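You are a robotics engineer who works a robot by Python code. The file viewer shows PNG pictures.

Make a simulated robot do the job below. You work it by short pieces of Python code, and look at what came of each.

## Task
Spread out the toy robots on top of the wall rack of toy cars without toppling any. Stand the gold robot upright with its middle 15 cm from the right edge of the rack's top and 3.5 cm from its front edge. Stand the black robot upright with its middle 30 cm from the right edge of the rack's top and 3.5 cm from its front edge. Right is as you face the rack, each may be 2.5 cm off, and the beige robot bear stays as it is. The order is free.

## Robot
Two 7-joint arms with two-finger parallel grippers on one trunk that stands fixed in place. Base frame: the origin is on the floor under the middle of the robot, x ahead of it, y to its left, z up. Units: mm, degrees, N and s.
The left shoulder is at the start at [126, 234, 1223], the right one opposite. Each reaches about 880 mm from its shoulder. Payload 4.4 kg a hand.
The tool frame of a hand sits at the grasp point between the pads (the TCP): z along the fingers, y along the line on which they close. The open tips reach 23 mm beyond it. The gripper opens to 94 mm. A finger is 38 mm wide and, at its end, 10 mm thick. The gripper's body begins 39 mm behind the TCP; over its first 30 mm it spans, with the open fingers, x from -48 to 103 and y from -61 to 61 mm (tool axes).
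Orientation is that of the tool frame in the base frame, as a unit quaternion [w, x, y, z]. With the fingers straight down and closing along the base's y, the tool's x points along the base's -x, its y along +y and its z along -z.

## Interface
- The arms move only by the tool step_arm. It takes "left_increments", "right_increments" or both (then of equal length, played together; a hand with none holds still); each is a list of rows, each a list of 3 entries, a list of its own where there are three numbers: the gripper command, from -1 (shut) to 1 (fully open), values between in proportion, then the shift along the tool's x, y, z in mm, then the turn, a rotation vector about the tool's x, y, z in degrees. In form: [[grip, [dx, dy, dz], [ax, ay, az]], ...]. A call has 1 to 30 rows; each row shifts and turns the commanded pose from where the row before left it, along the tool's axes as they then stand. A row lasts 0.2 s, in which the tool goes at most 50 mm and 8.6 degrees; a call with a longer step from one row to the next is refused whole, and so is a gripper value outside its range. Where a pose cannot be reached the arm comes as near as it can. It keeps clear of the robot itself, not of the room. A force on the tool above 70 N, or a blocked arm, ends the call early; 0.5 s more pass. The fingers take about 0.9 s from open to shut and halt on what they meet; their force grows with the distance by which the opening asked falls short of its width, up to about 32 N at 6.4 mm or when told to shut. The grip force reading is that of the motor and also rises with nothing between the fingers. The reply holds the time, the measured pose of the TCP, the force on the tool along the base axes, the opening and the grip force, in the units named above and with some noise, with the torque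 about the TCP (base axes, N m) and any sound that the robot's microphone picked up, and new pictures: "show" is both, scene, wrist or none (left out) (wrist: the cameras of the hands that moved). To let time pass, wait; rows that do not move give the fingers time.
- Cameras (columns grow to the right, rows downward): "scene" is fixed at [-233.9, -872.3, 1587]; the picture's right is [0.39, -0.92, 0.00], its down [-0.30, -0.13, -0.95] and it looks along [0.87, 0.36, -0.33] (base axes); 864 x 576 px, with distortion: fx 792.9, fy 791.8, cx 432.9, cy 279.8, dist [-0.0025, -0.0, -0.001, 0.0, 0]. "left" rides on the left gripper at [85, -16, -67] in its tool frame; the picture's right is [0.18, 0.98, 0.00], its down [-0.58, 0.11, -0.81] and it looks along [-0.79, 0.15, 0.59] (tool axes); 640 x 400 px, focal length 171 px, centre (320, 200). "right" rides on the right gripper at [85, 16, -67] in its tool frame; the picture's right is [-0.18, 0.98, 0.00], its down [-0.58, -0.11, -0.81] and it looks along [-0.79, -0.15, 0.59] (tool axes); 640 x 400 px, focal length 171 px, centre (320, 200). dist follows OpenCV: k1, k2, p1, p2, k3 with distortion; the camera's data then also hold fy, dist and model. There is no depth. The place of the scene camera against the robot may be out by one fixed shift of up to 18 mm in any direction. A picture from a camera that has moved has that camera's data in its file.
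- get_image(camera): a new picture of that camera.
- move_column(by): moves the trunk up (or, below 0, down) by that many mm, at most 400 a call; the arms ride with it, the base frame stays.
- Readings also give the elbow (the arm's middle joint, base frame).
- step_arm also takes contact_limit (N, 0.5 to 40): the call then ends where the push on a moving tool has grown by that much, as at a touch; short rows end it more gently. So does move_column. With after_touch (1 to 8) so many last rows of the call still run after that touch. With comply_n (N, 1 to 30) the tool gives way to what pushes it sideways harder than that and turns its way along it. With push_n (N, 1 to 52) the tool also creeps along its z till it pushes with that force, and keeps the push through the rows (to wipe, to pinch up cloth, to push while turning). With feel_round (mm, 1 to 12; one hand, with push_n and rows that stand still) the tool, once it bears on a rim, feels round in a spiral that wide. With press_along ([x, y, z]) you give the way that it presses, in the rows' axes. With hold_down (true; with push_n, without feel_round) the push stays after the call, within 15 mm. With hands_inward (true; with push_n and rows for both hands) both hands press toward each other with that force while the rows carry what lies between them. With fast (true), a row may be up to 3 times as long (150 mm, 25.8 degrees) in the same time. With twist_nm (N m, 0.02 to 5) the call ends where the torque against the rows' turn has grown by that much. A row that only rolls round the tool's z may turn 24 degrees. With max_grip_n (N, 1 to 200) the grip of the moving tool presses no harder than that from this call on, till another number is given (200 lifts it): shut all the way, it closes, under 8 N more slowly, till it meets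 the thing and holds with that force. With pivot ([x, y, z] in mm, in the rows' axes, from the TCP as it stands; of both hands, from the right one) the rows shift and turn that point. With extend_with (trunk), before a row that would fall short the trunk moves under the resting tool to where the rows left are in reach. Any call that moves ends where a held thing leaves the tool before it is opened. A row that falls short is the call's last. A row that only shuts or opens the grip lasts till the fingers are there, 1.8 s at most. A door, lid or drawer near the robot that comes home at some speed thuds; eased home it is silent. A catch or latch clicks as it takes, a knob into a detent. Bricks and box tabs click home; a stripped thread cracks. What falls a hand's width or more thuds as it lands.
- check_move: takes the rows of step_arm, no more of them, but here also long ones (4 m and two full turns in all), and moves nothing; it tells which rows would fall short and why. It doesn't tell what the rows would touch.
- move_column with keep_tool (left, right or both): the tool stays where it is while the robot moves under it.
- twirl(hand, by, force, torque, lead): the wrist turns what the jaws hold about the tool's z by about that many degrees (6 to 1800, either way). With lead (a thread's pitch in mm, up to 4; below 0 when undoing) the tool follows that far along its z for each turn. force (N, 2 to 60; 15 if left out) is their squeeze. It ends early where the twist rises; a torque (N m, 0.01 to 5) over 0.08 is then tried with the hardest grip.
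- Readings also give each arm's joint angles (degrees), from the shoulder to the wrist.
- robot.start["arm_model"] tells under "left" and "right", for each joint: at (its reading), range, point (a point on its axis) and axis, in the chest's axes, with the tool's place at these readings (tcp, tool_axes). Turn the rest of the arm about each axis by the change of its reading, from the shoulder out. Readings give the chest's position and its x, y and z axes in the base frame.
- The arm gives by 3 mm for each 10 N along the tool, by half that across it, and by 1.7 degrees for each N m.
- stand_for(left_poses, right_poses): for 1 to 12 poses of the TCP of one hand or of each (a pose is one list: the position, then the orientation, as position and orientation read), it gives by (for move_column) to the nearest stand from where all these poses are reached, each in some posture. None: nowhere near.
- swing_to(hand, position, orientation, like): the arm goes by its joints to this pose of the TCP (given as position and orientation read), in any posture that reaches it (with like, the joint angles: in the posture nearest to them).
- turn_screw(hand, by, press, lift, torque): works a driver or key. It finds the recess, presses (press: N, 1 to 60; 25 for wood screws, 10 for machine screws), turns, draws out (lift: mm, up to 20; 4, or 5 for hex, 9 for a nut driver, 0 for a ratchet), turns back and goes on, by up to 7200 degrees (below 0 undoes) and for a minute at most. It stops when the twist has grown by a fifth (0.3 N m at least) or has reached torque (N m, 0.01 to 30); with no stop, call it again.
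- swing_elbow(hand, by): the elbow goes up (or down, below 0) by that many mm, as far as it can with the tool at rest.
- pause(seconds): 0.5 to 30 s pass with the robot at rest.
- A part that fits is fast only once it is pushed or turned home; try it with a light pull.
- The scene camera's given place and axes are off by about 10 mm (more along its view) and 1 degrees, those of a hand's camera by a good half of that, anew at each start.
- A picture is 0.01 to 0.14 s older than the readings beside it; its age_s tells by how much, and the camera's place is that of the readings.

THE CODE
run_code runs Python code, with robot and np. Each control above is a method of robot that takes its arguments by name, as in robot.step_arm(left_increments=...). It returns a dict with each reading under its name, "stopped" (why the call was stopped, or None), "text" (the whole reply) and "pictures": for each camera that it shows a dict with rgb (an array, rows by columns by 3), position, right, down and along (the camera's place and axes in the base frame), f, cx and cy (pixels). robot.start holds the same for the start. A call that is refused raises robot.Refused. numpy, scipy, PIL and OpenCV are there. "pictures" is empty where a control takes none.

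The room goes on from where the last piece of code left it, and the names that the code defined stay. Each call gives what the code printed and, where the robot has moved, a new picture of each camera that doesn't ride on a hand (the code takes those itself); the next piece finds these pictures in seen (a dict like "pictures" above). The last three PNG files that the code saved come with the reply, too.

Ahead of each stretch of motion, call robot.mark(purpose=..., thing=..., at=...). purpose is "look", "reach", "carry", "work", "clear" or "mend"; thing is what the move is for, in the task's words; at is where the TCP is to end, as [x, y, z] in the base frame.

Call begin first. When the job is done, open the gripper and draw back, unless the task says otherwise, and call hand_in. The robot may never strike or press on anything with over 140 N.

Request:
begin()

```text
The code runs in /workdir/runs/start0.
t: 0.0
left_position: [383.2, -62.0, 1430.4]
left_orientation: [0.0, 0.0, 1.0, -0.002]
left_contact_force: [-0.2, -0.4, -0.2]
left_ft_torque: [0.0, 0.0, -0.01]
left_grip_width: 93.9
left_finger_force: 0.1
left_joint angles: [130.4, 33.7, -48.0, 93.8, -53.3, 114.6, -74.6]
left_elbow: [439.1, 237.9, 1425.2]
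right_position: [316.4, -443.5, 1481.3]
right_orientation: [-0.001, 0.0, 1.0, -0.001]
right_contact_force: [-0.4, 0.8, -0.6]
right_ft_torque: [-0.03, -0.03, 0.02]
right_grip_width: 94.2
right_finger_force: 0.0
right_joint angles: [51.2, 146.2, -11.7, 96.6, 145.7, -115.2, 9.3]
right_elbow: [15.1, -476.1, 1472.1]
trunk travel left (down, up): [-205.0, 184.0]
chest position: [82.9, 1.2, 1196.5]
chest axes: [[0.9788, 0.0, -0.2048], [0.0, 1.0, 0.0], [0.2048, 0.0, 0.9788]]
at 0 s; pictures: scene
```

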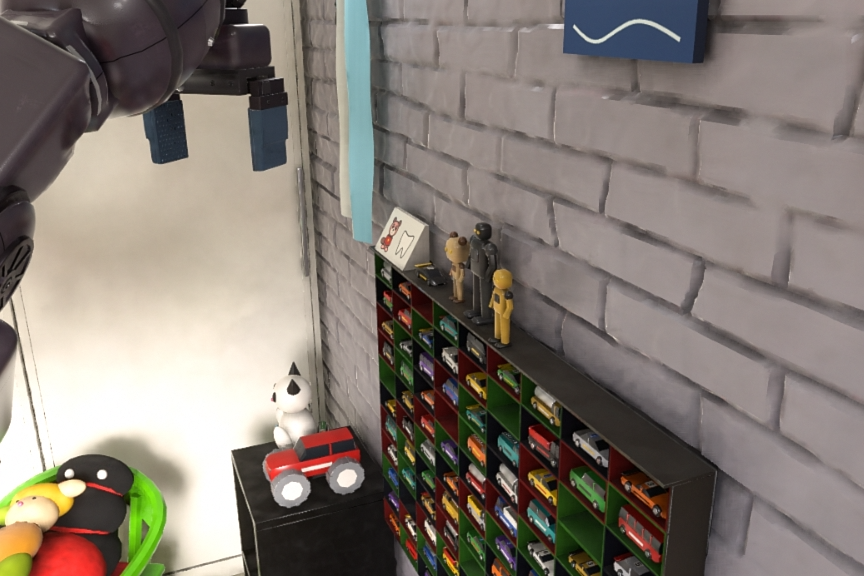

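```python
from PIL import Image
import cv2, json
print({k:v for k,v in robot.start.items() if k not in ('pictures','text')})
P0={}
for c in ['scene','left','right']:
    r=robot.get_image(camera=c)
    print(r.keys())
    p=r['pictures'][c]; P0[c]=p
    print(c,{k:v for k,v in p.items() if k!='rgb'})
    im=Image.fromarray(p['rgb'])
    im.resize((im.width*2,im.height*2),Image.LANCZOS).save(c+'0.png')
```

```text
{'stopped': None, 't': 0.0, 'left_position': [383.2, -62.0, 1430.4], 'left_orientation': [0.0, 0.0, 1.0, -0.002], 'left_contact_force': [-0.2, -0.4, -0.2], 'left_ft_torque': [0.0, 0.0, -0.01], 'left_grip_width': 93.9, 'left_finger_force': 0.1, 'left_joint angles': [130.4, 33.7, -48.0, 93.8, -53.3, 114.6, -74.6], 'left_elbow': [439.1, 237.9, 1425.2], 'right_position': [316.4, -443.5, 1481.3], 'right_orientation': [-0.001, 0.0, 1.0, -0.001], 'right_contact_force': [-0.4, 0.8, -0.6], 'right_ft_torque': [-0.03, -0.03, 0.02], 'right_grip_width': 94.2, 'right_finger_force': 0.0, 'right_joint angles': [51.2, 146.2, -11.7, 96.6, 145.7, -115.2, 9.3], 'right_elbow': [15.1, -476.1, 1472.1], 'trunk travel left (down, up)': [-205.0, 184.0], 'chest position': [82.9, 1.2, 1196.5], 'chest axes': [[0.9788, 0.0, -0.2048], [0.0, 1.0, 0.0], [0.2048, 0.0, 0.9788]], 'arm_model': {'left': {'at': [130.44, 33.66, -48.01, 93.78, -53.29, 114.59, -74.63], 'range': [[-66.0, 170.0], [-23.0, 147.0], [-147.0, 147.0], [2.0, 144.0], [-164.0, 164.0], [-115.0, 115.0], [-172.0, 172.0]], 'point': [[20.0, 170.8, 0.0], [36.6, 234.1, 34.4], [118.6, 243.9, 110.6], [301.2, 239.1, 301.2], [288.2, 143.2, 363.3], [212.8, -62.6, 448.1], [224.0, -62.8, 394.3]], 'axis': [[0.0, -0.9553, -0.2955], [-0.6487, -0.2249, 0.7271], [-0.7298, -0.087, -0.6781], [0.6265, -0.4821, -0.6125], [0.3211, 0.8757, -0.3608], [0.9439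, -0.2646, 0.1978], [-0.2043, 0.003, 0.9789]], 'slides': [False, False, False, False, False, False, False], 'tcp': [245.9, -63.1, 289.5], 'tool_axes': [[-0.9789, -0.0005, -0.2043], [0.0001, 1.0, -0.003], [0.2043, -0.003, -0.9789]]}, 'right': {'at': [51.24, 146.18, -11.68, 96.64, 145.7, -115.17, 9.34], 'range': [[-66.0, 170.0], [-23.0, 147.0], [-147.0, 147.0], [2.0, 144.0], [-164.0, 164.0], [-115.0, 115.0], [-172.0, 172.0]], 'point': [[20.0, -170.8, 0.0], [37.0, -242.4, 7.8], [-18.1, -312.7, 75.9], [-123.4, -474.4, 256.0], [-49.0, -477.6, 343.8], [136.1, -443.1, 484.4], [147.3, -443.1, 430.6]], 'axis': [[0.0, -0.9553, 0.2955], [-0.626, -0.2304, -0.745], [-0.4907, -0.6261, 0.606], [-0.4667, 0.7762, 0.4239], [0.7876, 0.1467, 0.5985], [0.1589, -0.9868, 0.0328], [0.2039, 0.0003, -0.979]], 'slides': [False, False, False, False, False, False, False], 'tcp': [169.1, -443.1, 325.8], 'tool_axes': [[-0.979, 0.0, -0.2039], [-0.0001, 1.0, 0.0003], [0.2039, 0.0003, -0.979]]}}}
dict_keys(['stopped', 'text', 'taken', 'pictures'])
scene {'position': array([-233.9, -872.3, 1587. ]), 'right': array([ 0.3856, -0.9227,  0.    ]), 'down': array([-0.3006, -0.1256, -0.9454]), 'along': array([ 0.8723,  0.3645, -0.3258]), 'f': 792.9, 'cx': 432.9, 'cy': 279.8, 'fy': 791.8, 'dist': array([-0.0025, -0.    , -0.001 ,  0.    ,  0.    ]), 'model': 'radial', 'age_s': 0.043}
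dict_keys(['stopped', 'text', 'taken', 'pictures'])
left {'position': array([ 297.5,  -78.8, 1496. ]), 'right': array([-0.1855,  0.9826, -0.0017]), 'down': array([0.5828, 0.1115, 0.8049]), 'along': array([ 0.7911,  0.1483, -0.5934]), 'f': 170.7, 'cx': 320.0, 'cy': 200.0, 'age_s': 0.04}
dict_keys(['stopped', 'text', 'taken', 'pictures'])
right {'position': array([ 230.5, -427.6, 1549.6]), 'right': array([1.858e-01, 9.826e-01, 7.000e-04]), 'down': array([ 0.582 , -0.1107,  0.8056]), 'along': array([ 0.7916, -0.1494, -0.5925]), 'f': 170.7, 'cx': 320.0, 'cy': 200.0, 'age_s': 0.05}
at 0 s; pictures: scene0.png, left0.png, right0.png
```

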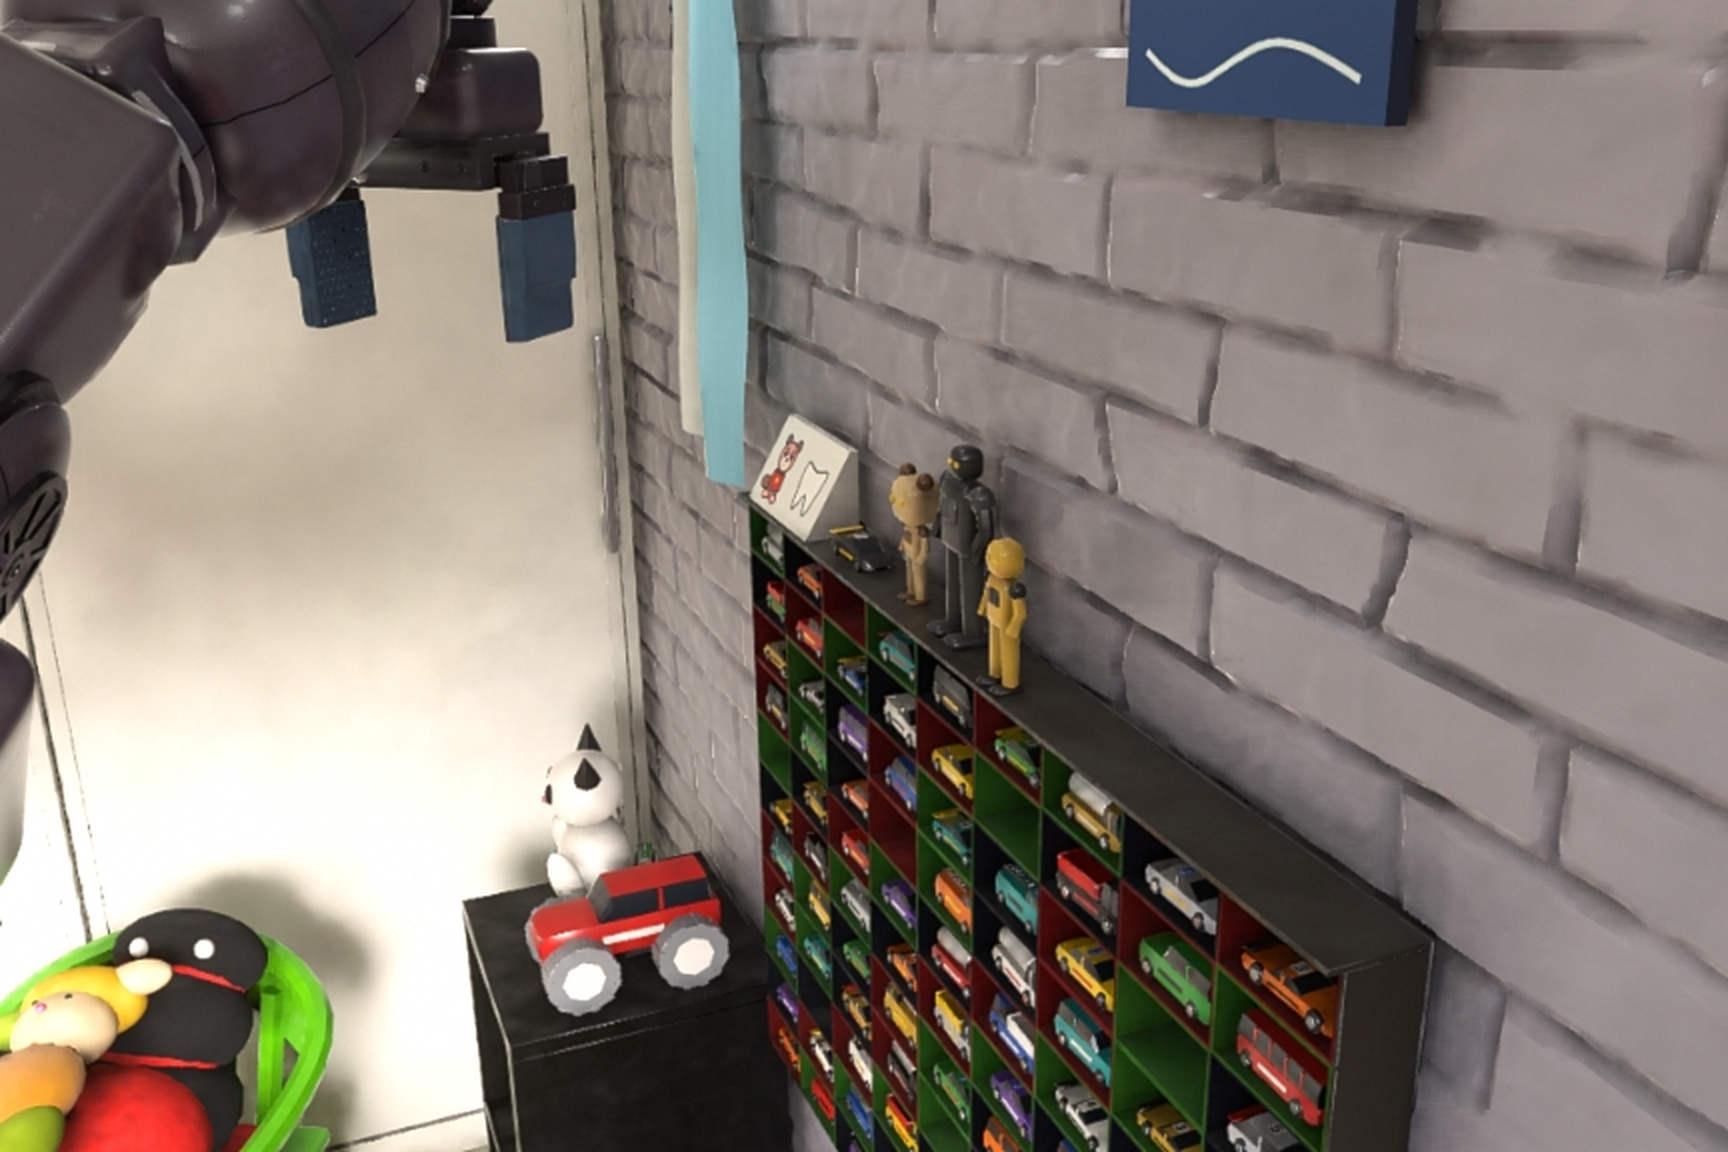

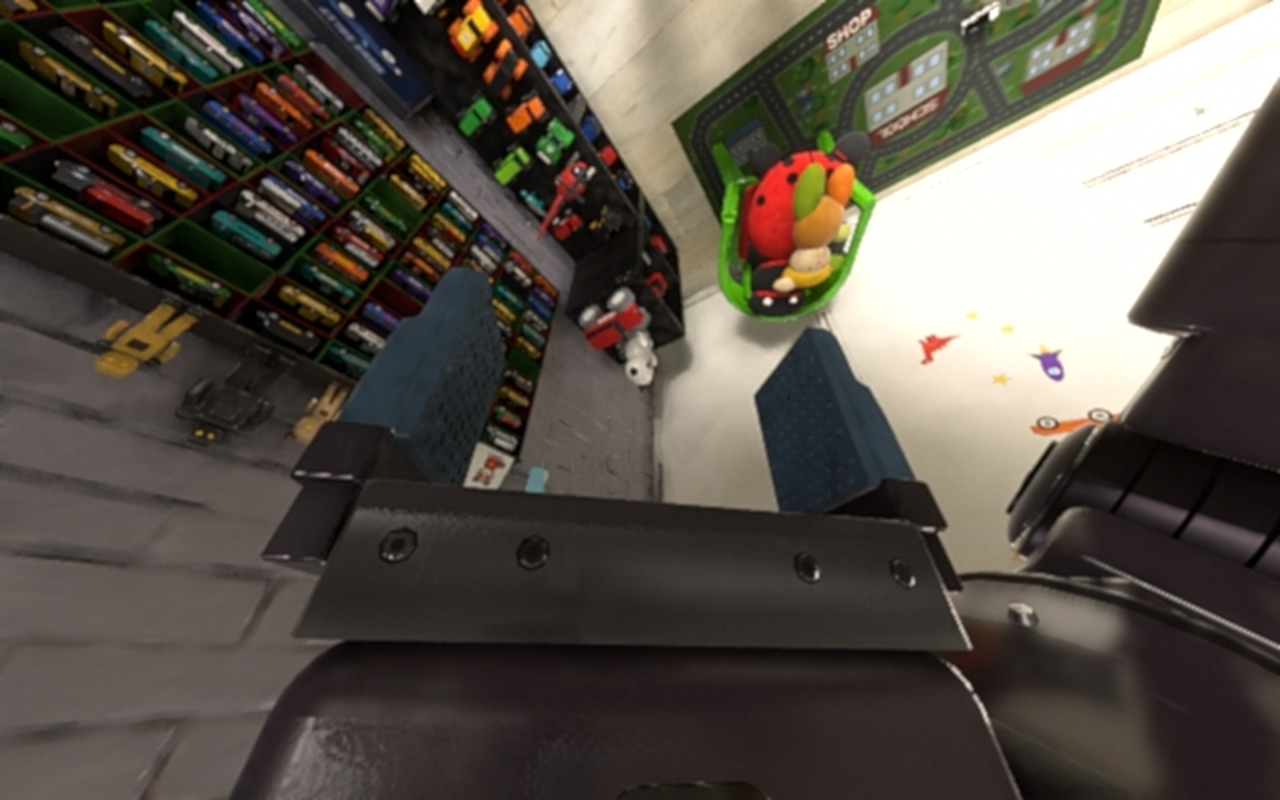

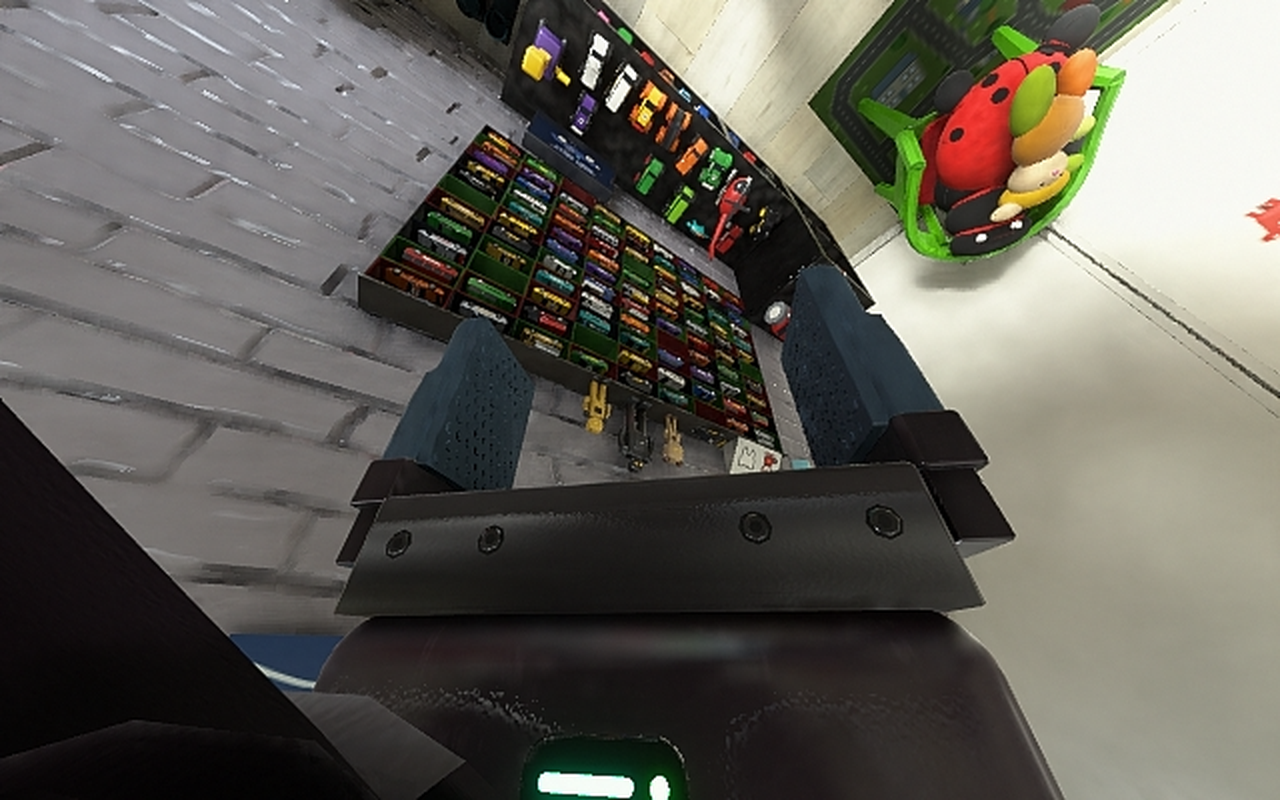

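```python
from PIL import ImageDraw
def crop(p,box,s,name,gamma=1.0,step=10,marks=None):
    a=p['rgb'] if isinstance(p,dict) else p
    a=(255*(a/255.)**gamma).astype(np.uint8)
    im=Image.fromarray(a).crop(box); im=im.resize((im.width*s,im.height*s),Image.BICUBIC)
    d=ImageDraw.Draw(im)
    for x in range((box[0]//step+1)*step,box[2],step):
        X=(x-box[0]+.5)*s; d.line([X,0,X,8],fill=(255,255,0)); d.text((X-8,10),str(x),fill=(255,255,0))
    for y in range((box[1]//step+1)*step,box[3],step):
        Y=(y-box[1]+.5)*s; d.line([0,Y,8,Y],fill=(255,255,0)); d.text((10,Y-5),str(y),fill=(255,255,0))
    if marks is not None:
        for m in marks:
            X=(m[0]-box[0]+.5)*s;Y=(m[1]-box[1]+.5)*s
            d.ellipse([X-2,Y-2,X+2,Y+2],fill=(255,0,255))
    im.save(name)
def avg(c,n=6):
    ps=[robot.get_image(camera=c)['pictures'][c] for i in range(n)]
    p=dict(ps[0]); p['rgb']=np.mean([q['rgb'].astype(float) for q in ps],0).astype(np.uint8)
    for k in ['position','right','down','along']: p[k]=np.mean([q[k] for q in ps],0)
    return p
for c in P0: P0[c]=avg(c)
crop(P0['scene'],(420,205,550,360),8,'a.png',0.7)
crop(P0['right'],(270,170,400,250),10,'b.png',0.7)
crop(P0['left'],(30,130,190,240),8,'c.png',0.7)
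```

```text
at 0 s; pictures: a.png, b.png, c.png
```

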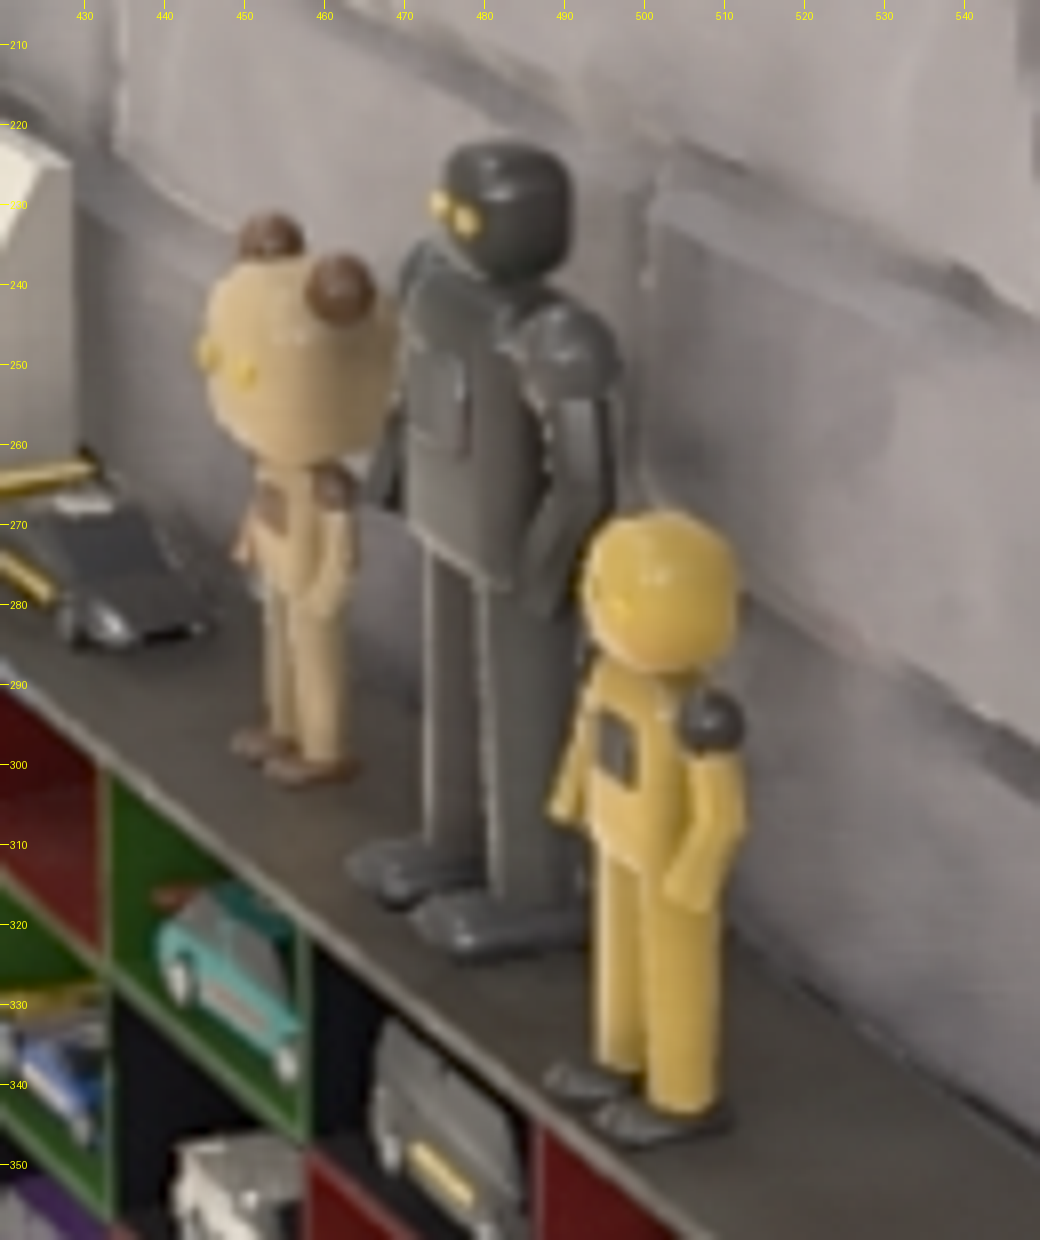

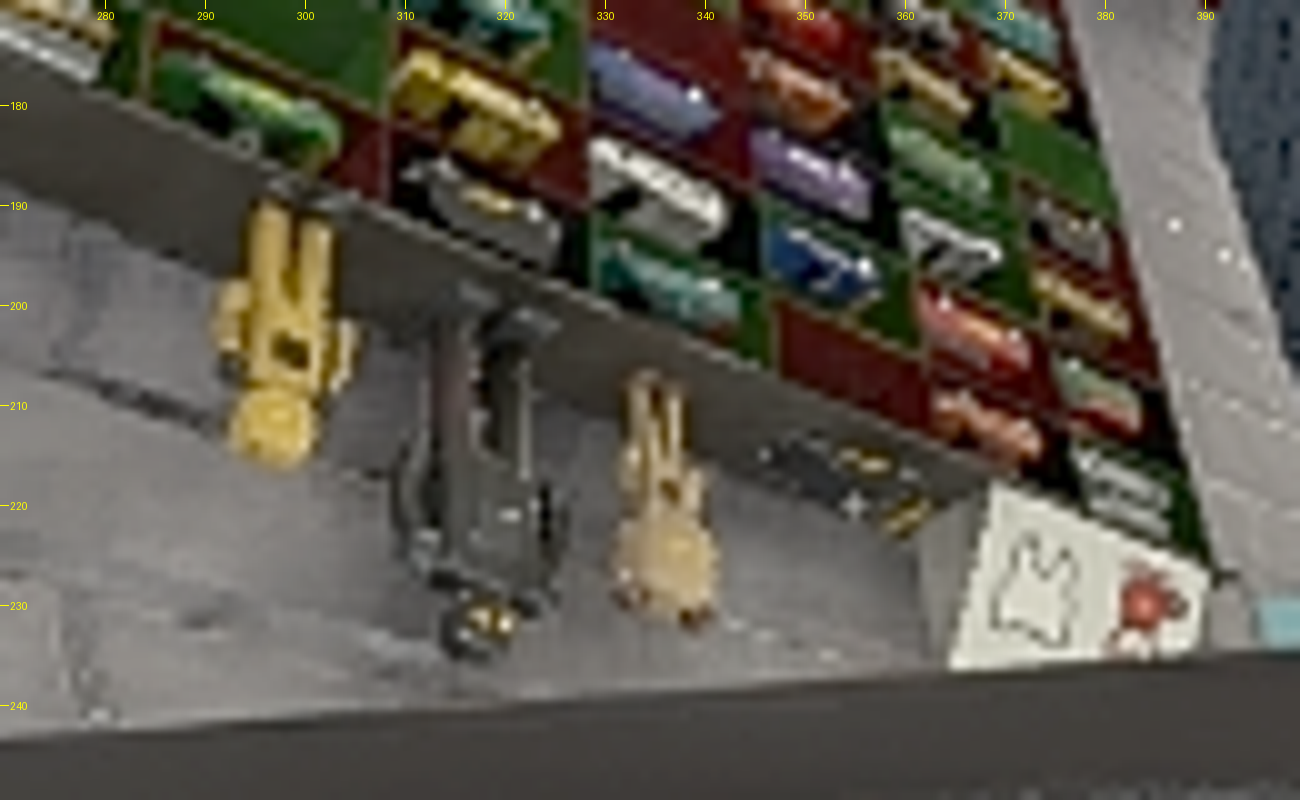

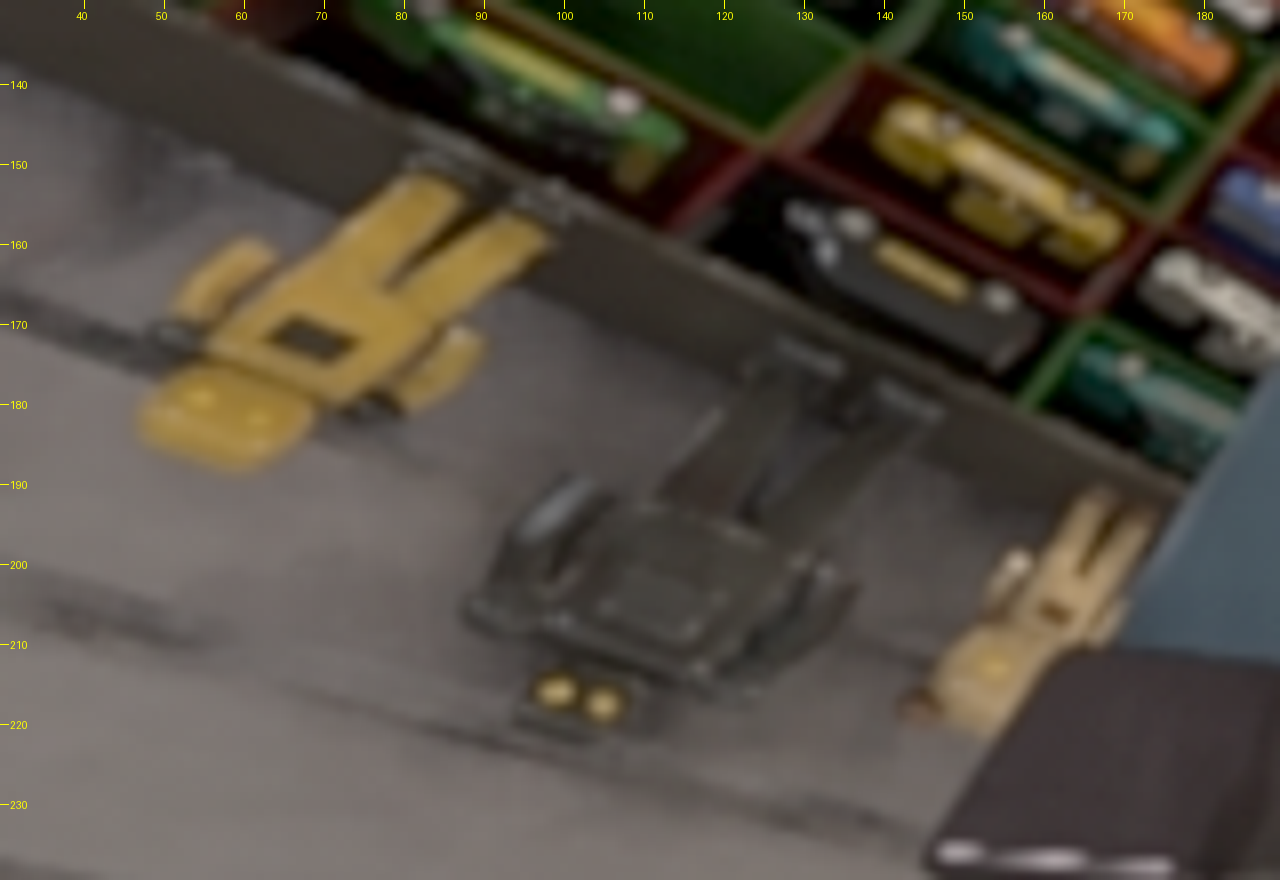

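```python
crop(P0['scene'],(500,360,740,576),5,'a.png',0.6)
crop(P0['right'],(165,50,335,200),8,'b.png',0.6)
crop(P0['scene'],(360,195,540,470),5,'c.png',0.6)
def ray(p,uv):
    x=(uv[0]-p['cx'])/p['f']; y=(uv[1]-p['cy'])/p.get('fy',p['f'])
    if 'dist' in p:
        K=np.array([[p['f'],0,p['cx']],[0,p['fy'],p['cy']],[0,0,1]])
        x,y=cv2.undistortPoints(np.array([[uv]],float),K,np.array(p['dist'],float))[0,0]
    d=x*p['right']+y*p['down']+p['along']
    return np.array(p['position']),d/np.linalg.norm(d)
def proj(p,X):
    v=np.array(X,float)-p['position']; z=v@p['along']
    x=v@p['right']/z;y=v@p['down']/z
    if 'dist' in p:
        k1,k2,p1,p2,k3=p['dist'];r2=x*x+y*y
        x,y=x*(1+k1*r2)+2*p1*x*y+p2*(r2+2*x*x), y*(1+k1*r2)+p1*(r2+2*y*y)+2*p2*x*y
    return np.array([p['cx']+p['f']*x,p['cy']+p.get('fy',p['f'])*y]).T
def tri(obs):
    A=np.zeros((3,3));b=np.zeros(3)
    for p,uv in obs:
        o,d=ray(p,uv);M=np.eye(3)-np.outer(d,d);A+=M;b+=M@o
    X=np.linalg.solve(A,b)
    return X.round(1),[(proj(p,X)-uv).round(1) for p,uv in obs]
S,L,R=P0['scene'],P0['left'],P0['right']
print('goldhead',tri([(S,(502,278.5)),(L,(57.5,181.5)),(R,(296.7,212))]))
print('goldchest',tri([(S,(496.5,298)),(L,(68.6,171.8)),(R,(298.6,204.5))]))
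print('blackeyes',tri([(S,(476,231)),(L,(102,216.6)),(R,(318.7,231.5))]))
print('bearhead',tri([(S,(457,249.5)),(R,(336,225.5))]))
print('FR corner',tri([(S,(665,487)),(R,(180,136.5))]))
print('BR corner',tri([(S,(716,470)),(R,(179.5,153))]))
```

```text
goldhead (array([ 673.2, -586.3, 1254.5]), [array([-1.3,  5.8]), array([-3. ,  3.5]), array([ 0.3, -0.3])])
goldchest (array([ 668.5, -580.8, 1229. ]), [array([-1.6,  5.8]), array([-2.6,  3.5]), array([ 0.2, -0.3])])
blackeyes (array([ 742.2, -527.2, 1294.4]), [array([-0.3,  4.4]), array([-2.3,  3.2]), array([ 0.4, -0.7])])
bearhead (array([ 804.5, -475.6, 1249.3]), [array([-0.6,  1.2]), array([-0.2,  0.5])])
FR corner (array([ 416. , -825.1, 1169.1]), [array([-4.4,  5.5]), array([-0.9,  2.4])])
BR corner (array([ 458.1, -866.1, 1172. ]), [array([-4. ,  5.6]), array([-0.9,  2.2])])
at 0 s; pictures: a.png, b.png, c.png
```

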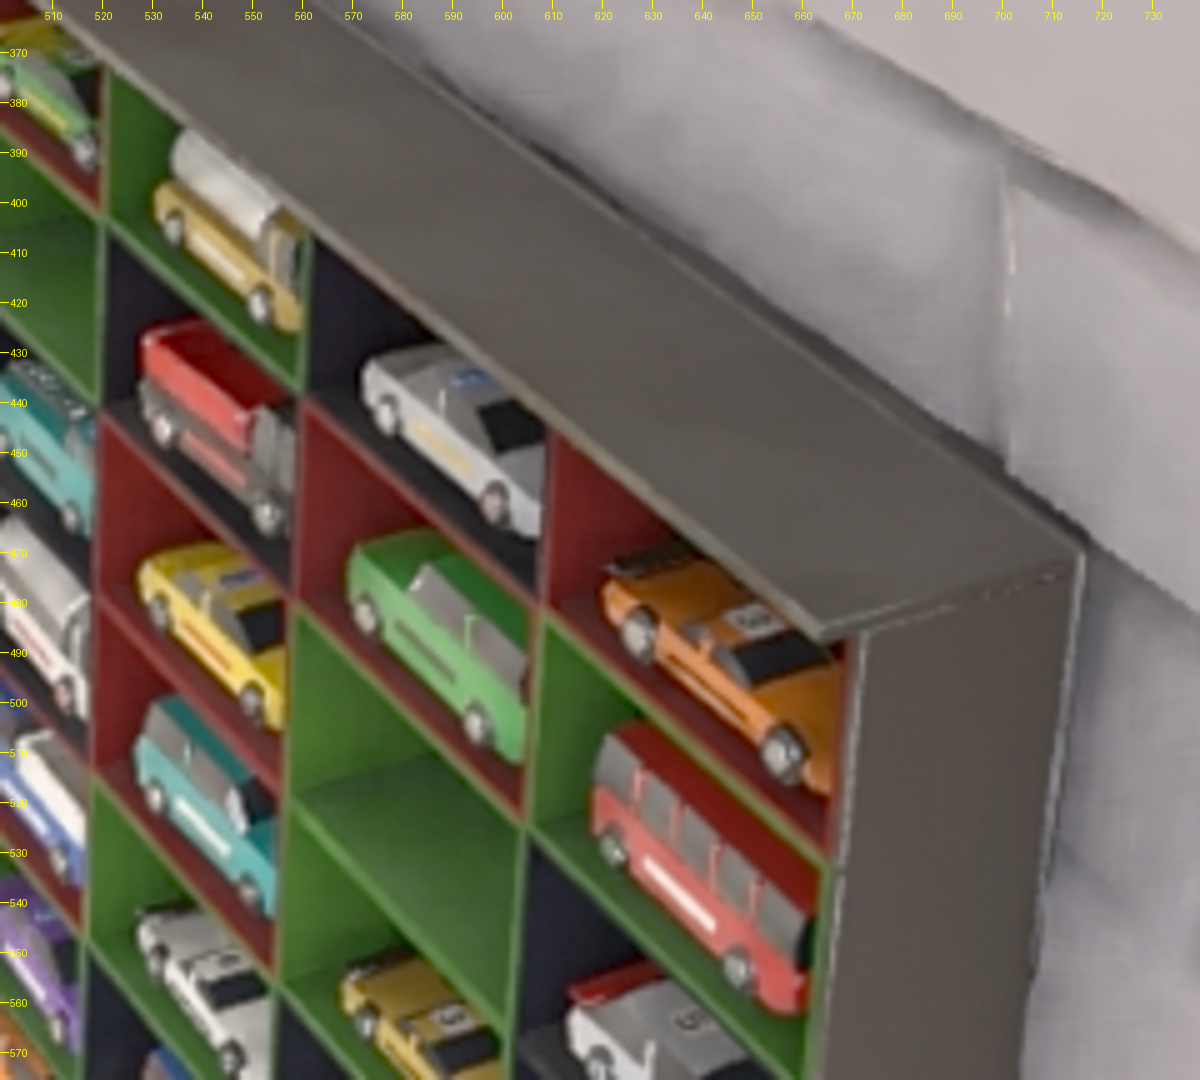

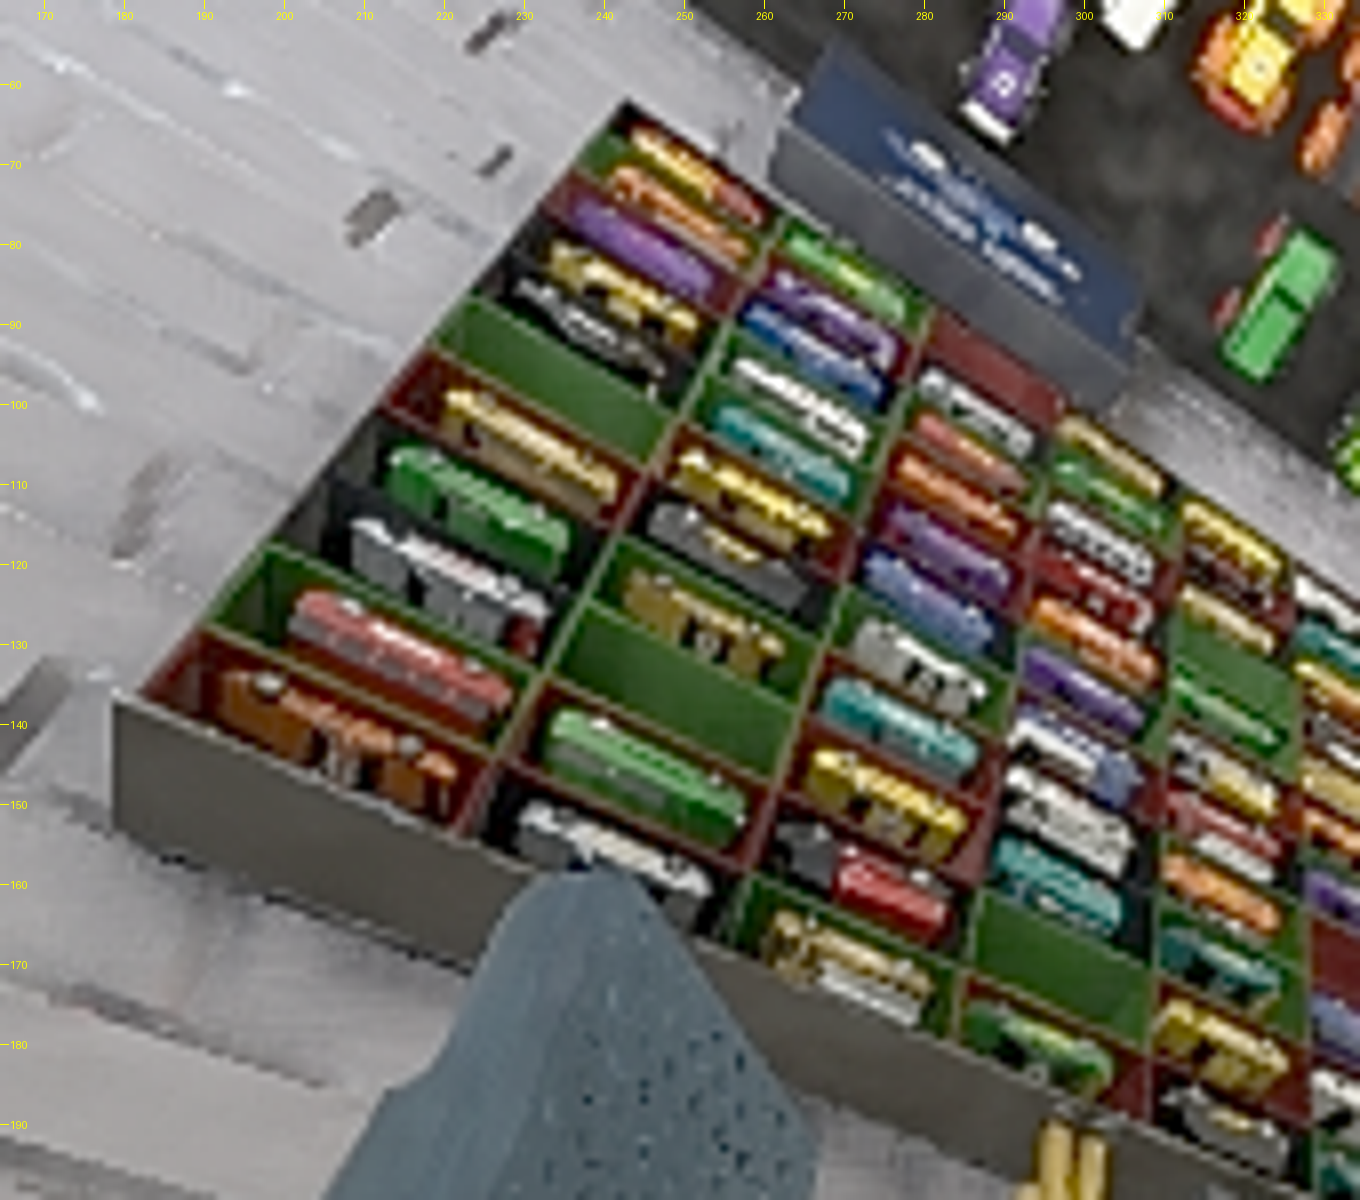

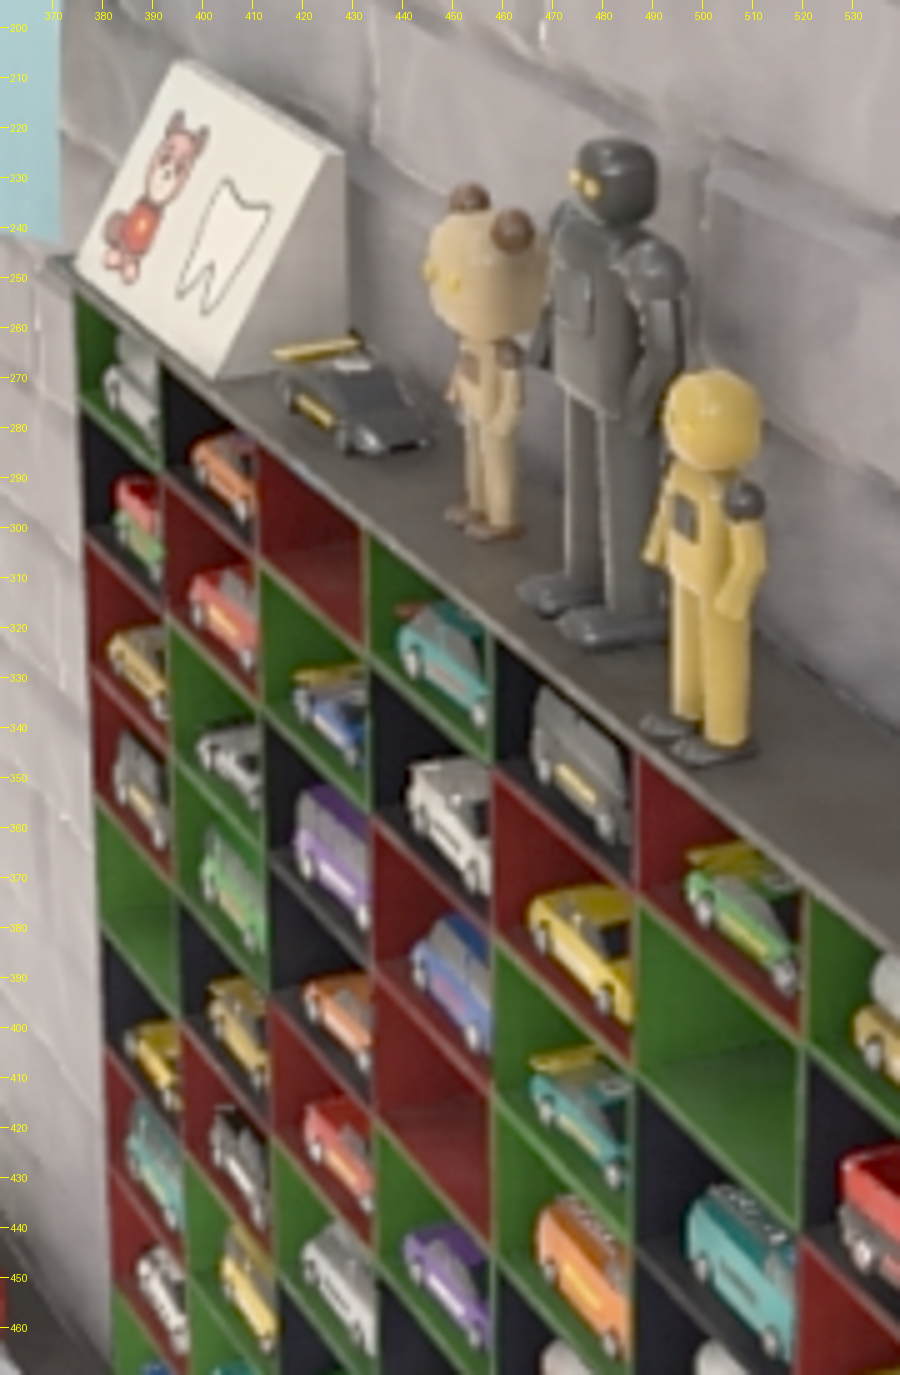

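```python
from scipy.optimize import least_squares
from scipy.spatial.transform import Rotation as Rot
gS={(1,1):(607.7,481.1),(1,2):(604.7,524.1),(1,3):(601.7,565.5),(2,1):(560.1,438.9),(2,2):(558.7,479.9),(2,3):(556.7,518.9),(2,4):(554.7,555.5),(3,1):(520.3,403.3),(3,2):(519.5,441.7),(3,3):(518.7,478.5),(3,4):(517.7,513.9),(3,5):(516.7,547.5),(4,1):(486.9,373.1),(4,2):(486.5,408.9),(4,3):(486.3,444.1),(5,1):(458.1,347.5),(5,2):(458.1,381.7),(5,3):(458.1,414.5),(6,1):(432.9,325.5),(6,2):(433.7,357.5),(7,1):(411.3,306.1),(8,1):(392.1,289.3),(9,1):(375.5,274.5)}
gR={(0,1):(189.3,128),(1,1):(226.6,144.1),(1,2):(232.1,133.5),(1,3):(237.4,123.9),(2,1):(258.3,158.5),(2,2):(262.3,147.8),(2,3):(265.3,138),(3,1):(284.9,171.4),(3,2):(287.3,160.5),(4,1):(308.5,182.3),(4,2):(309.1,171.4),(5,1):(328.5,191),(6,1):(346.6,198.7),(7,1):(362,205.5)}
gL={(4,1):(125.1,148.3),(4,2):(138,136.6),(5,1):(165.1,168.9),(5,2):(174.5,157.3)}
crop(L,(0,0,220,150),6,'a.png',0.6)
crop(S,(130,60,310,185),7,'b.png',0.6)
crop(L,(200,90,300,250),7,'c.png',0.6)
```

```text
at 0 s; pictures: a.png, b.png, c.png
```

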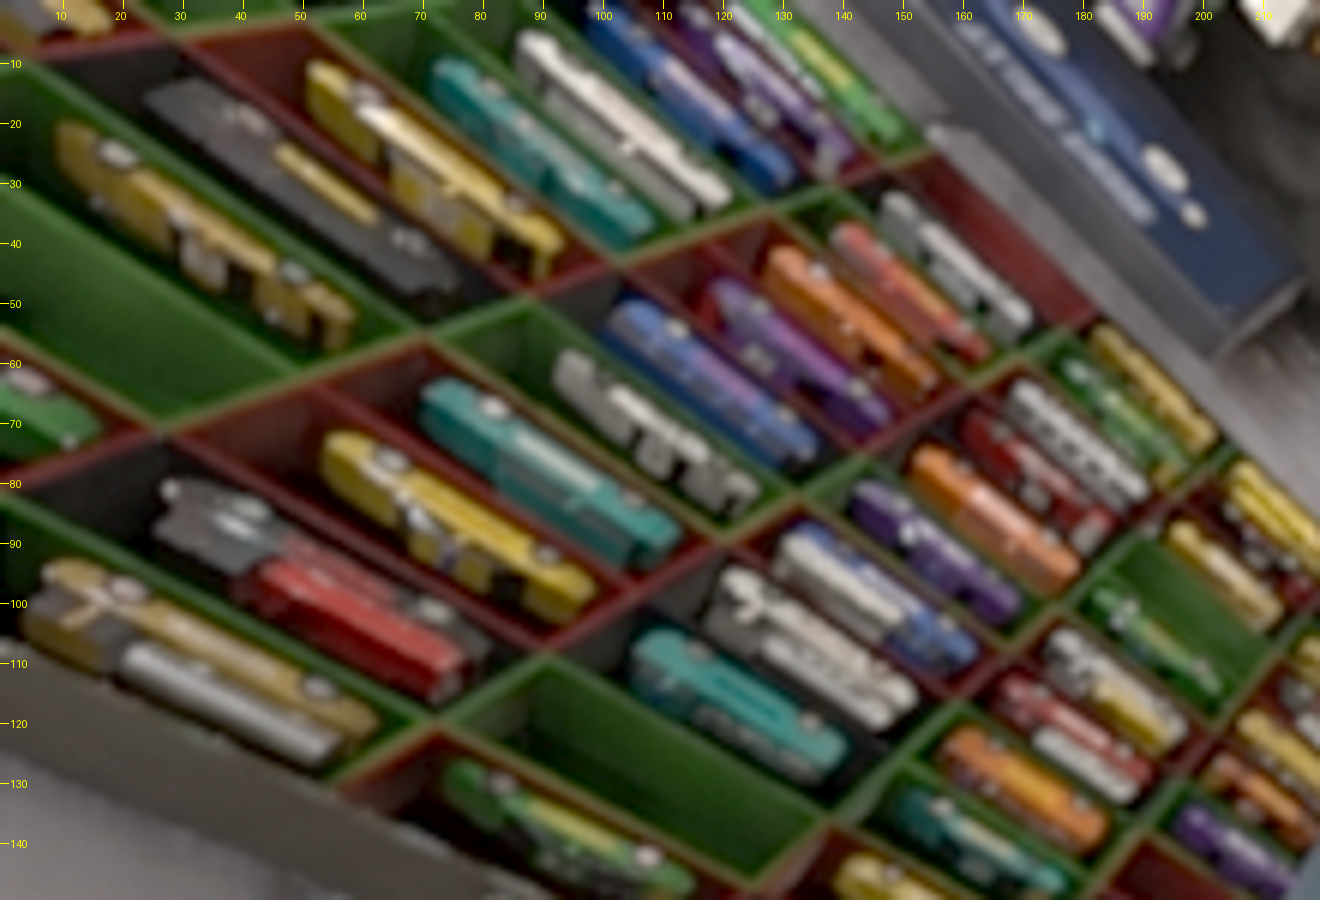

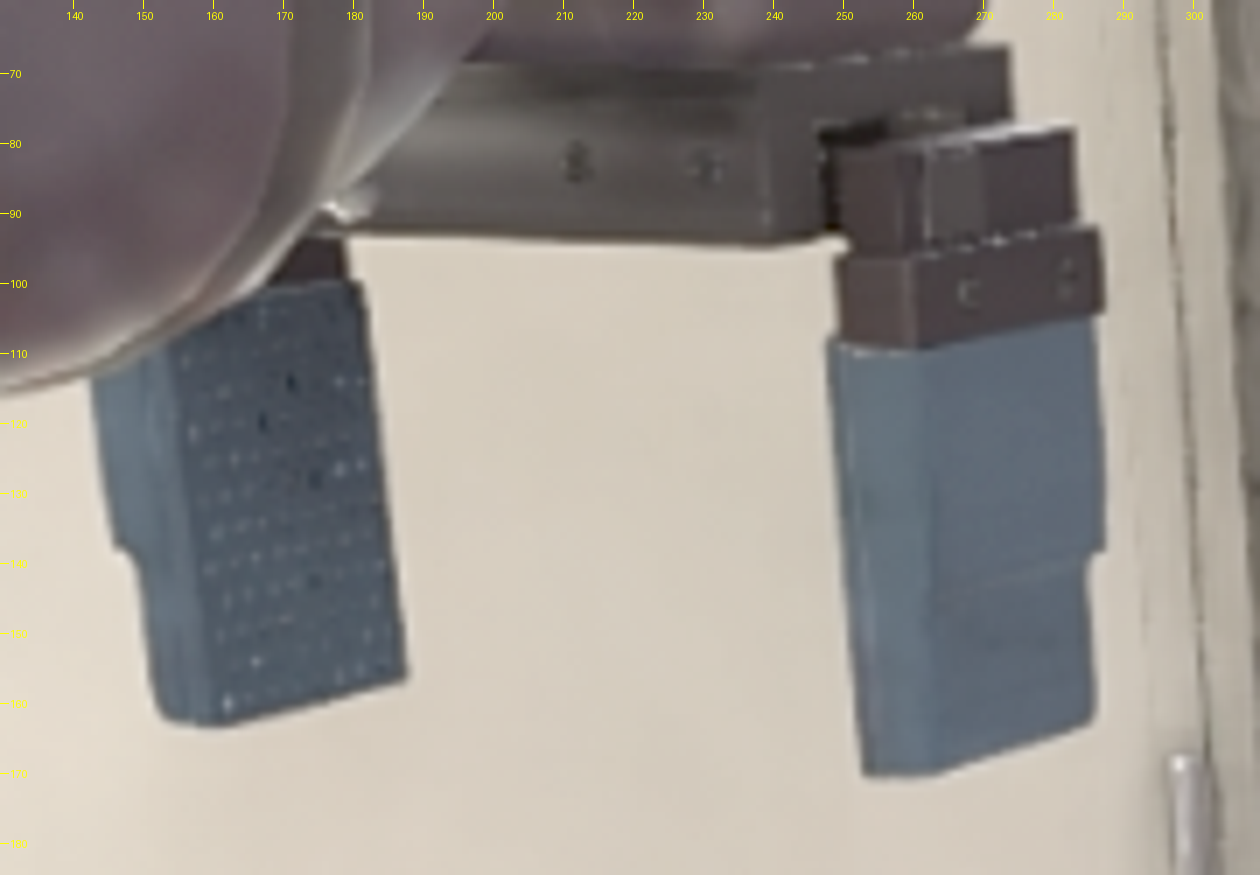

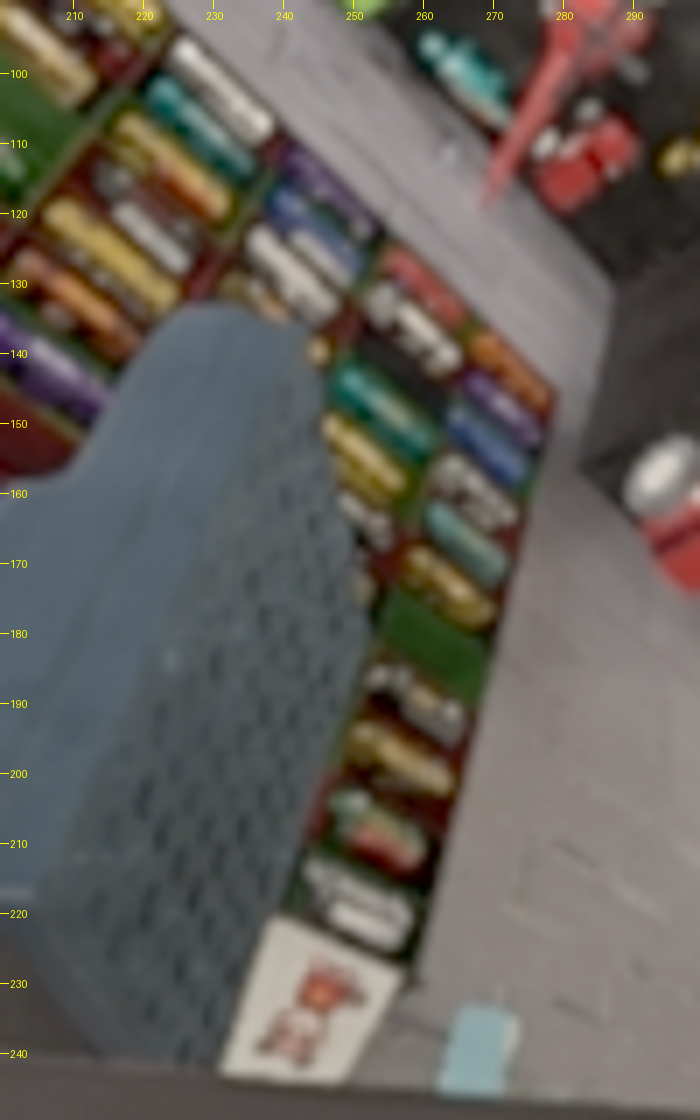

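```python
gL.update({(3,1):(72.3,119.5),(3,2):(90.3,107.8),(3,3):(106.2,97.8),(3,4):(120.5,89.5),(3,5):(133,82.3),(2,2):(26.2,70.3),(2,3):(50.8,62.2),(2,4):(70.3,55.2),(2,5):(87.8,49),(2,6):(102.5,43.5),(1,5):(28.7,5.5),(9,11):(278.9,146)})
gR[(0,11)]=(242.8,62.3)
def adj(p,d):
    q=dict(p);Rr=Rot.from_rotvec(np.radians(d[3:6])).as_matrix()
    q['position']=p['position']+d[:3]
    for k in ['right','down','along']: q[k]=Rr@p[k]
    return q
def rackf(x):
    a=np.radians(x[3]);u=np.array([np.cos(a),np.sin(a),0]);v=np.array([np.sin(a),-np.cos(a),0])
    return x[:3],u,v
Z=np.array([0,0,1.])
T0=np.array(robot.start['right_position'])
def res(x,verbose=False):
    O,u,v=rackf(x);pu,pz,u0,v0,z0,D,hw=x[4:11]
    s,l,r=adj(S,x[11:17]),adj(L,x[17:23]),adj(R,x[23:29])
    e=[]
    for c,g in ((s,gS),(l,gL),(r,gR)):
        for (i,j),uv in g.items(): e+=list((proj(c,O+u*(u0+i*pu)+v*v0+Z*(z0-j*pz))-uv)/0.5)
    e+=list((proj(s,O)-(663.5,485.2))/0.5)+list((proj(s,O+v*D)-(716.3,470.3))/0.5)
    e+=list((proj(r,O)-(178.6,136.6))/0.5)+list((proj(r,O+v*D)-(178.6,153))/0.5)
    for d,uv in (((-hw,47,-23),(160.9,163.4)),((hw,47,-23),(187.6,156.6)),((-hw,-47,-23),(253.1,170.2))):
        e+=list((proj(s,T0+d)-uv)/2.0)
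    e+=list(x[11:14]/10)+list(x[14:17]/0.7)+list(x[17:20]/3.5)+list(x[20:23]/0.4)+list(x[23:26]/3.5)+list(x[26:29]/0.4)
    return np.array(e)
x0=np.r_[416,-825,1170,44,95,50,0,10,0,65,16,np.zeros(18)]
sol=least_squares(res,x0);x=sol.x
np.set_printoptions(suppress=True,precision=2,linewidth=150)
print(x[:11],x[11:17],x[17:23],x[23:29],sol.cost,len(sol.fun))
print(np.sqrt(np.diag(np.linalg.inv(sol.jac.T@sol.jac))))
print(sol.fun[-32:])
O,U,V=rackf(x);S1,L1,R1=adj(S,x[11:17]),adj(L,x[17:23]),adj(R,x[23:29])
def torack(X): d=np.array(X)-O; return np.array([d@U,d@V,d[2]])
def fromrack(u,v,z): return O+U*u+V*v+Z*z
def t(n,obs):
    X,e=tri(obs);print(n,X,torack(X),e)
t('goldhead',[(S1,(502,278.5)),(L1,(57.5,181.5)),(R1,(296.7,212))])
t('goldchest',[(S1,(496.5,298)),(L1,(68.6,171.8)),(R1,(298.6,204.5))])
t('goldshR',[(S1,(508.3,294.5)),(L1,(51.5,171))])
t('blackeyes',[(S1,(476,231)),(L1,(102,216.6)),(R1,(318.7,231.5))])
t('blackeyeR',[(S1,(477.5,232)),(L1,(99,215.8))])
t('blackeyeL',[(S1,(474.3,229.8)),(L1,(105,217.5))])
t('blackhead',[(S1,(483,230.5)),(R1,(317,232.3))])
t('blackshR',[(S1,(490.3,248.5)),(L1,(93,206)),(R1,(312,225))])
t('bearhead',[(S1,(457,249.5)),(R1,(336,225.5))])
t('bearearR',[(S1,(462,240.5)),(R1,(332.3,229)),(L1,(144.3,217.5))])
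```

```text
[ 418.95 -832.56 1158.22   44.7    97.29   55.74    1.8     9.45   -0.81   62.32   18.06] [-19.64  -6.72  -4.41   0.87   0.09  -0.59] [ 4.54 -3.96 -0.44 -0.4  -0.5   0.47] [ 3.35 -2.57 -3.22 -0.15 -0.06  0.1 ] 35.140563230437465 140
[3.45 4.37 3.51 0.27 0.85 0.56 0.78 0.95 0.84 1.02 1.68 6.14 5.06 2.13 0.11 0.12 0.27 2.8  3.16 2.26 0.17 0.16 0.26 2.6  2.65 2.   0.19 0.15 0.28]
[ 0.01 -0.1   0.08 -0.02  0.51 -0.1  -0.4  -0.3   0.79  0.25  0.69  0.22 -0.16 -0.01 -1.96 -0.67 -0.44  1.24  0.13 -0.85  1.3  -1.13 -0.12 -1.01
 -1.26  1.17  0.96 -0.73 -0.92 -0.38 -0.16  0.26]
goldhead [ 682.9 -591.  1250.9] [357.53  13.98  92.68] [array([0.3, 0.4]), array([-0.4, -0.4]), array([0.2, 0.3])]
goldchest [ 677.9 -585.4 1225.2] [357.91   6.48  66.98] [array([0.2, 0.2]), array([-0.2, -0.4]), array([0.2, 0.3])]
goldshR [ 671.  -603.1 1234.7] [340.56  14.21  76.48] [array([0. , 0.1]), array([-0.,  0.])]
blackeyes [ 752.7 -531.2 1291.7] [449.2   20.58 133.48] [array([0.4, 0.2]), array([-0.3, -0.2]), array([0.3, 0.2])]
blackeyeR [ 749.4 -534.  1292. ] [444.89  20.25 133.78] [array([ 0.1, -0.2]), array([ 0.1, -0.1])]
blackeyeL [ 756.5 -526.8 1292.2] [455.    20.12 133.98] [array([0. , 0.1]), array([-0.,  0.])]
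blackhead [ 757.  -539.2 1291.8] [446.63  29.29 133.58] [array([-0.1,  0.4]), array([-0.1,  0.1])]
blackshR [ 742.2 -554.4 1271.2] [425.42  29.68 112.98] [array([-0.5,  0.5]), array([ 0.3, -0.2]), array([-0.2,  0.4])]
bearhead [ 816.2 -478.2 1241.4] [531.62  27.58  83.18] [array([-0.2,  0.5]), array([-0.1,  0.2])]
bearearR [ 807.9 -490.3 1258.6] [517.21  30.34 100.38] [array([0.4, 0.6]), array([0.3, 0.1]), array([-0.4,  0. ])]
at 0 s; pictures: none, as the robot has not moved
```

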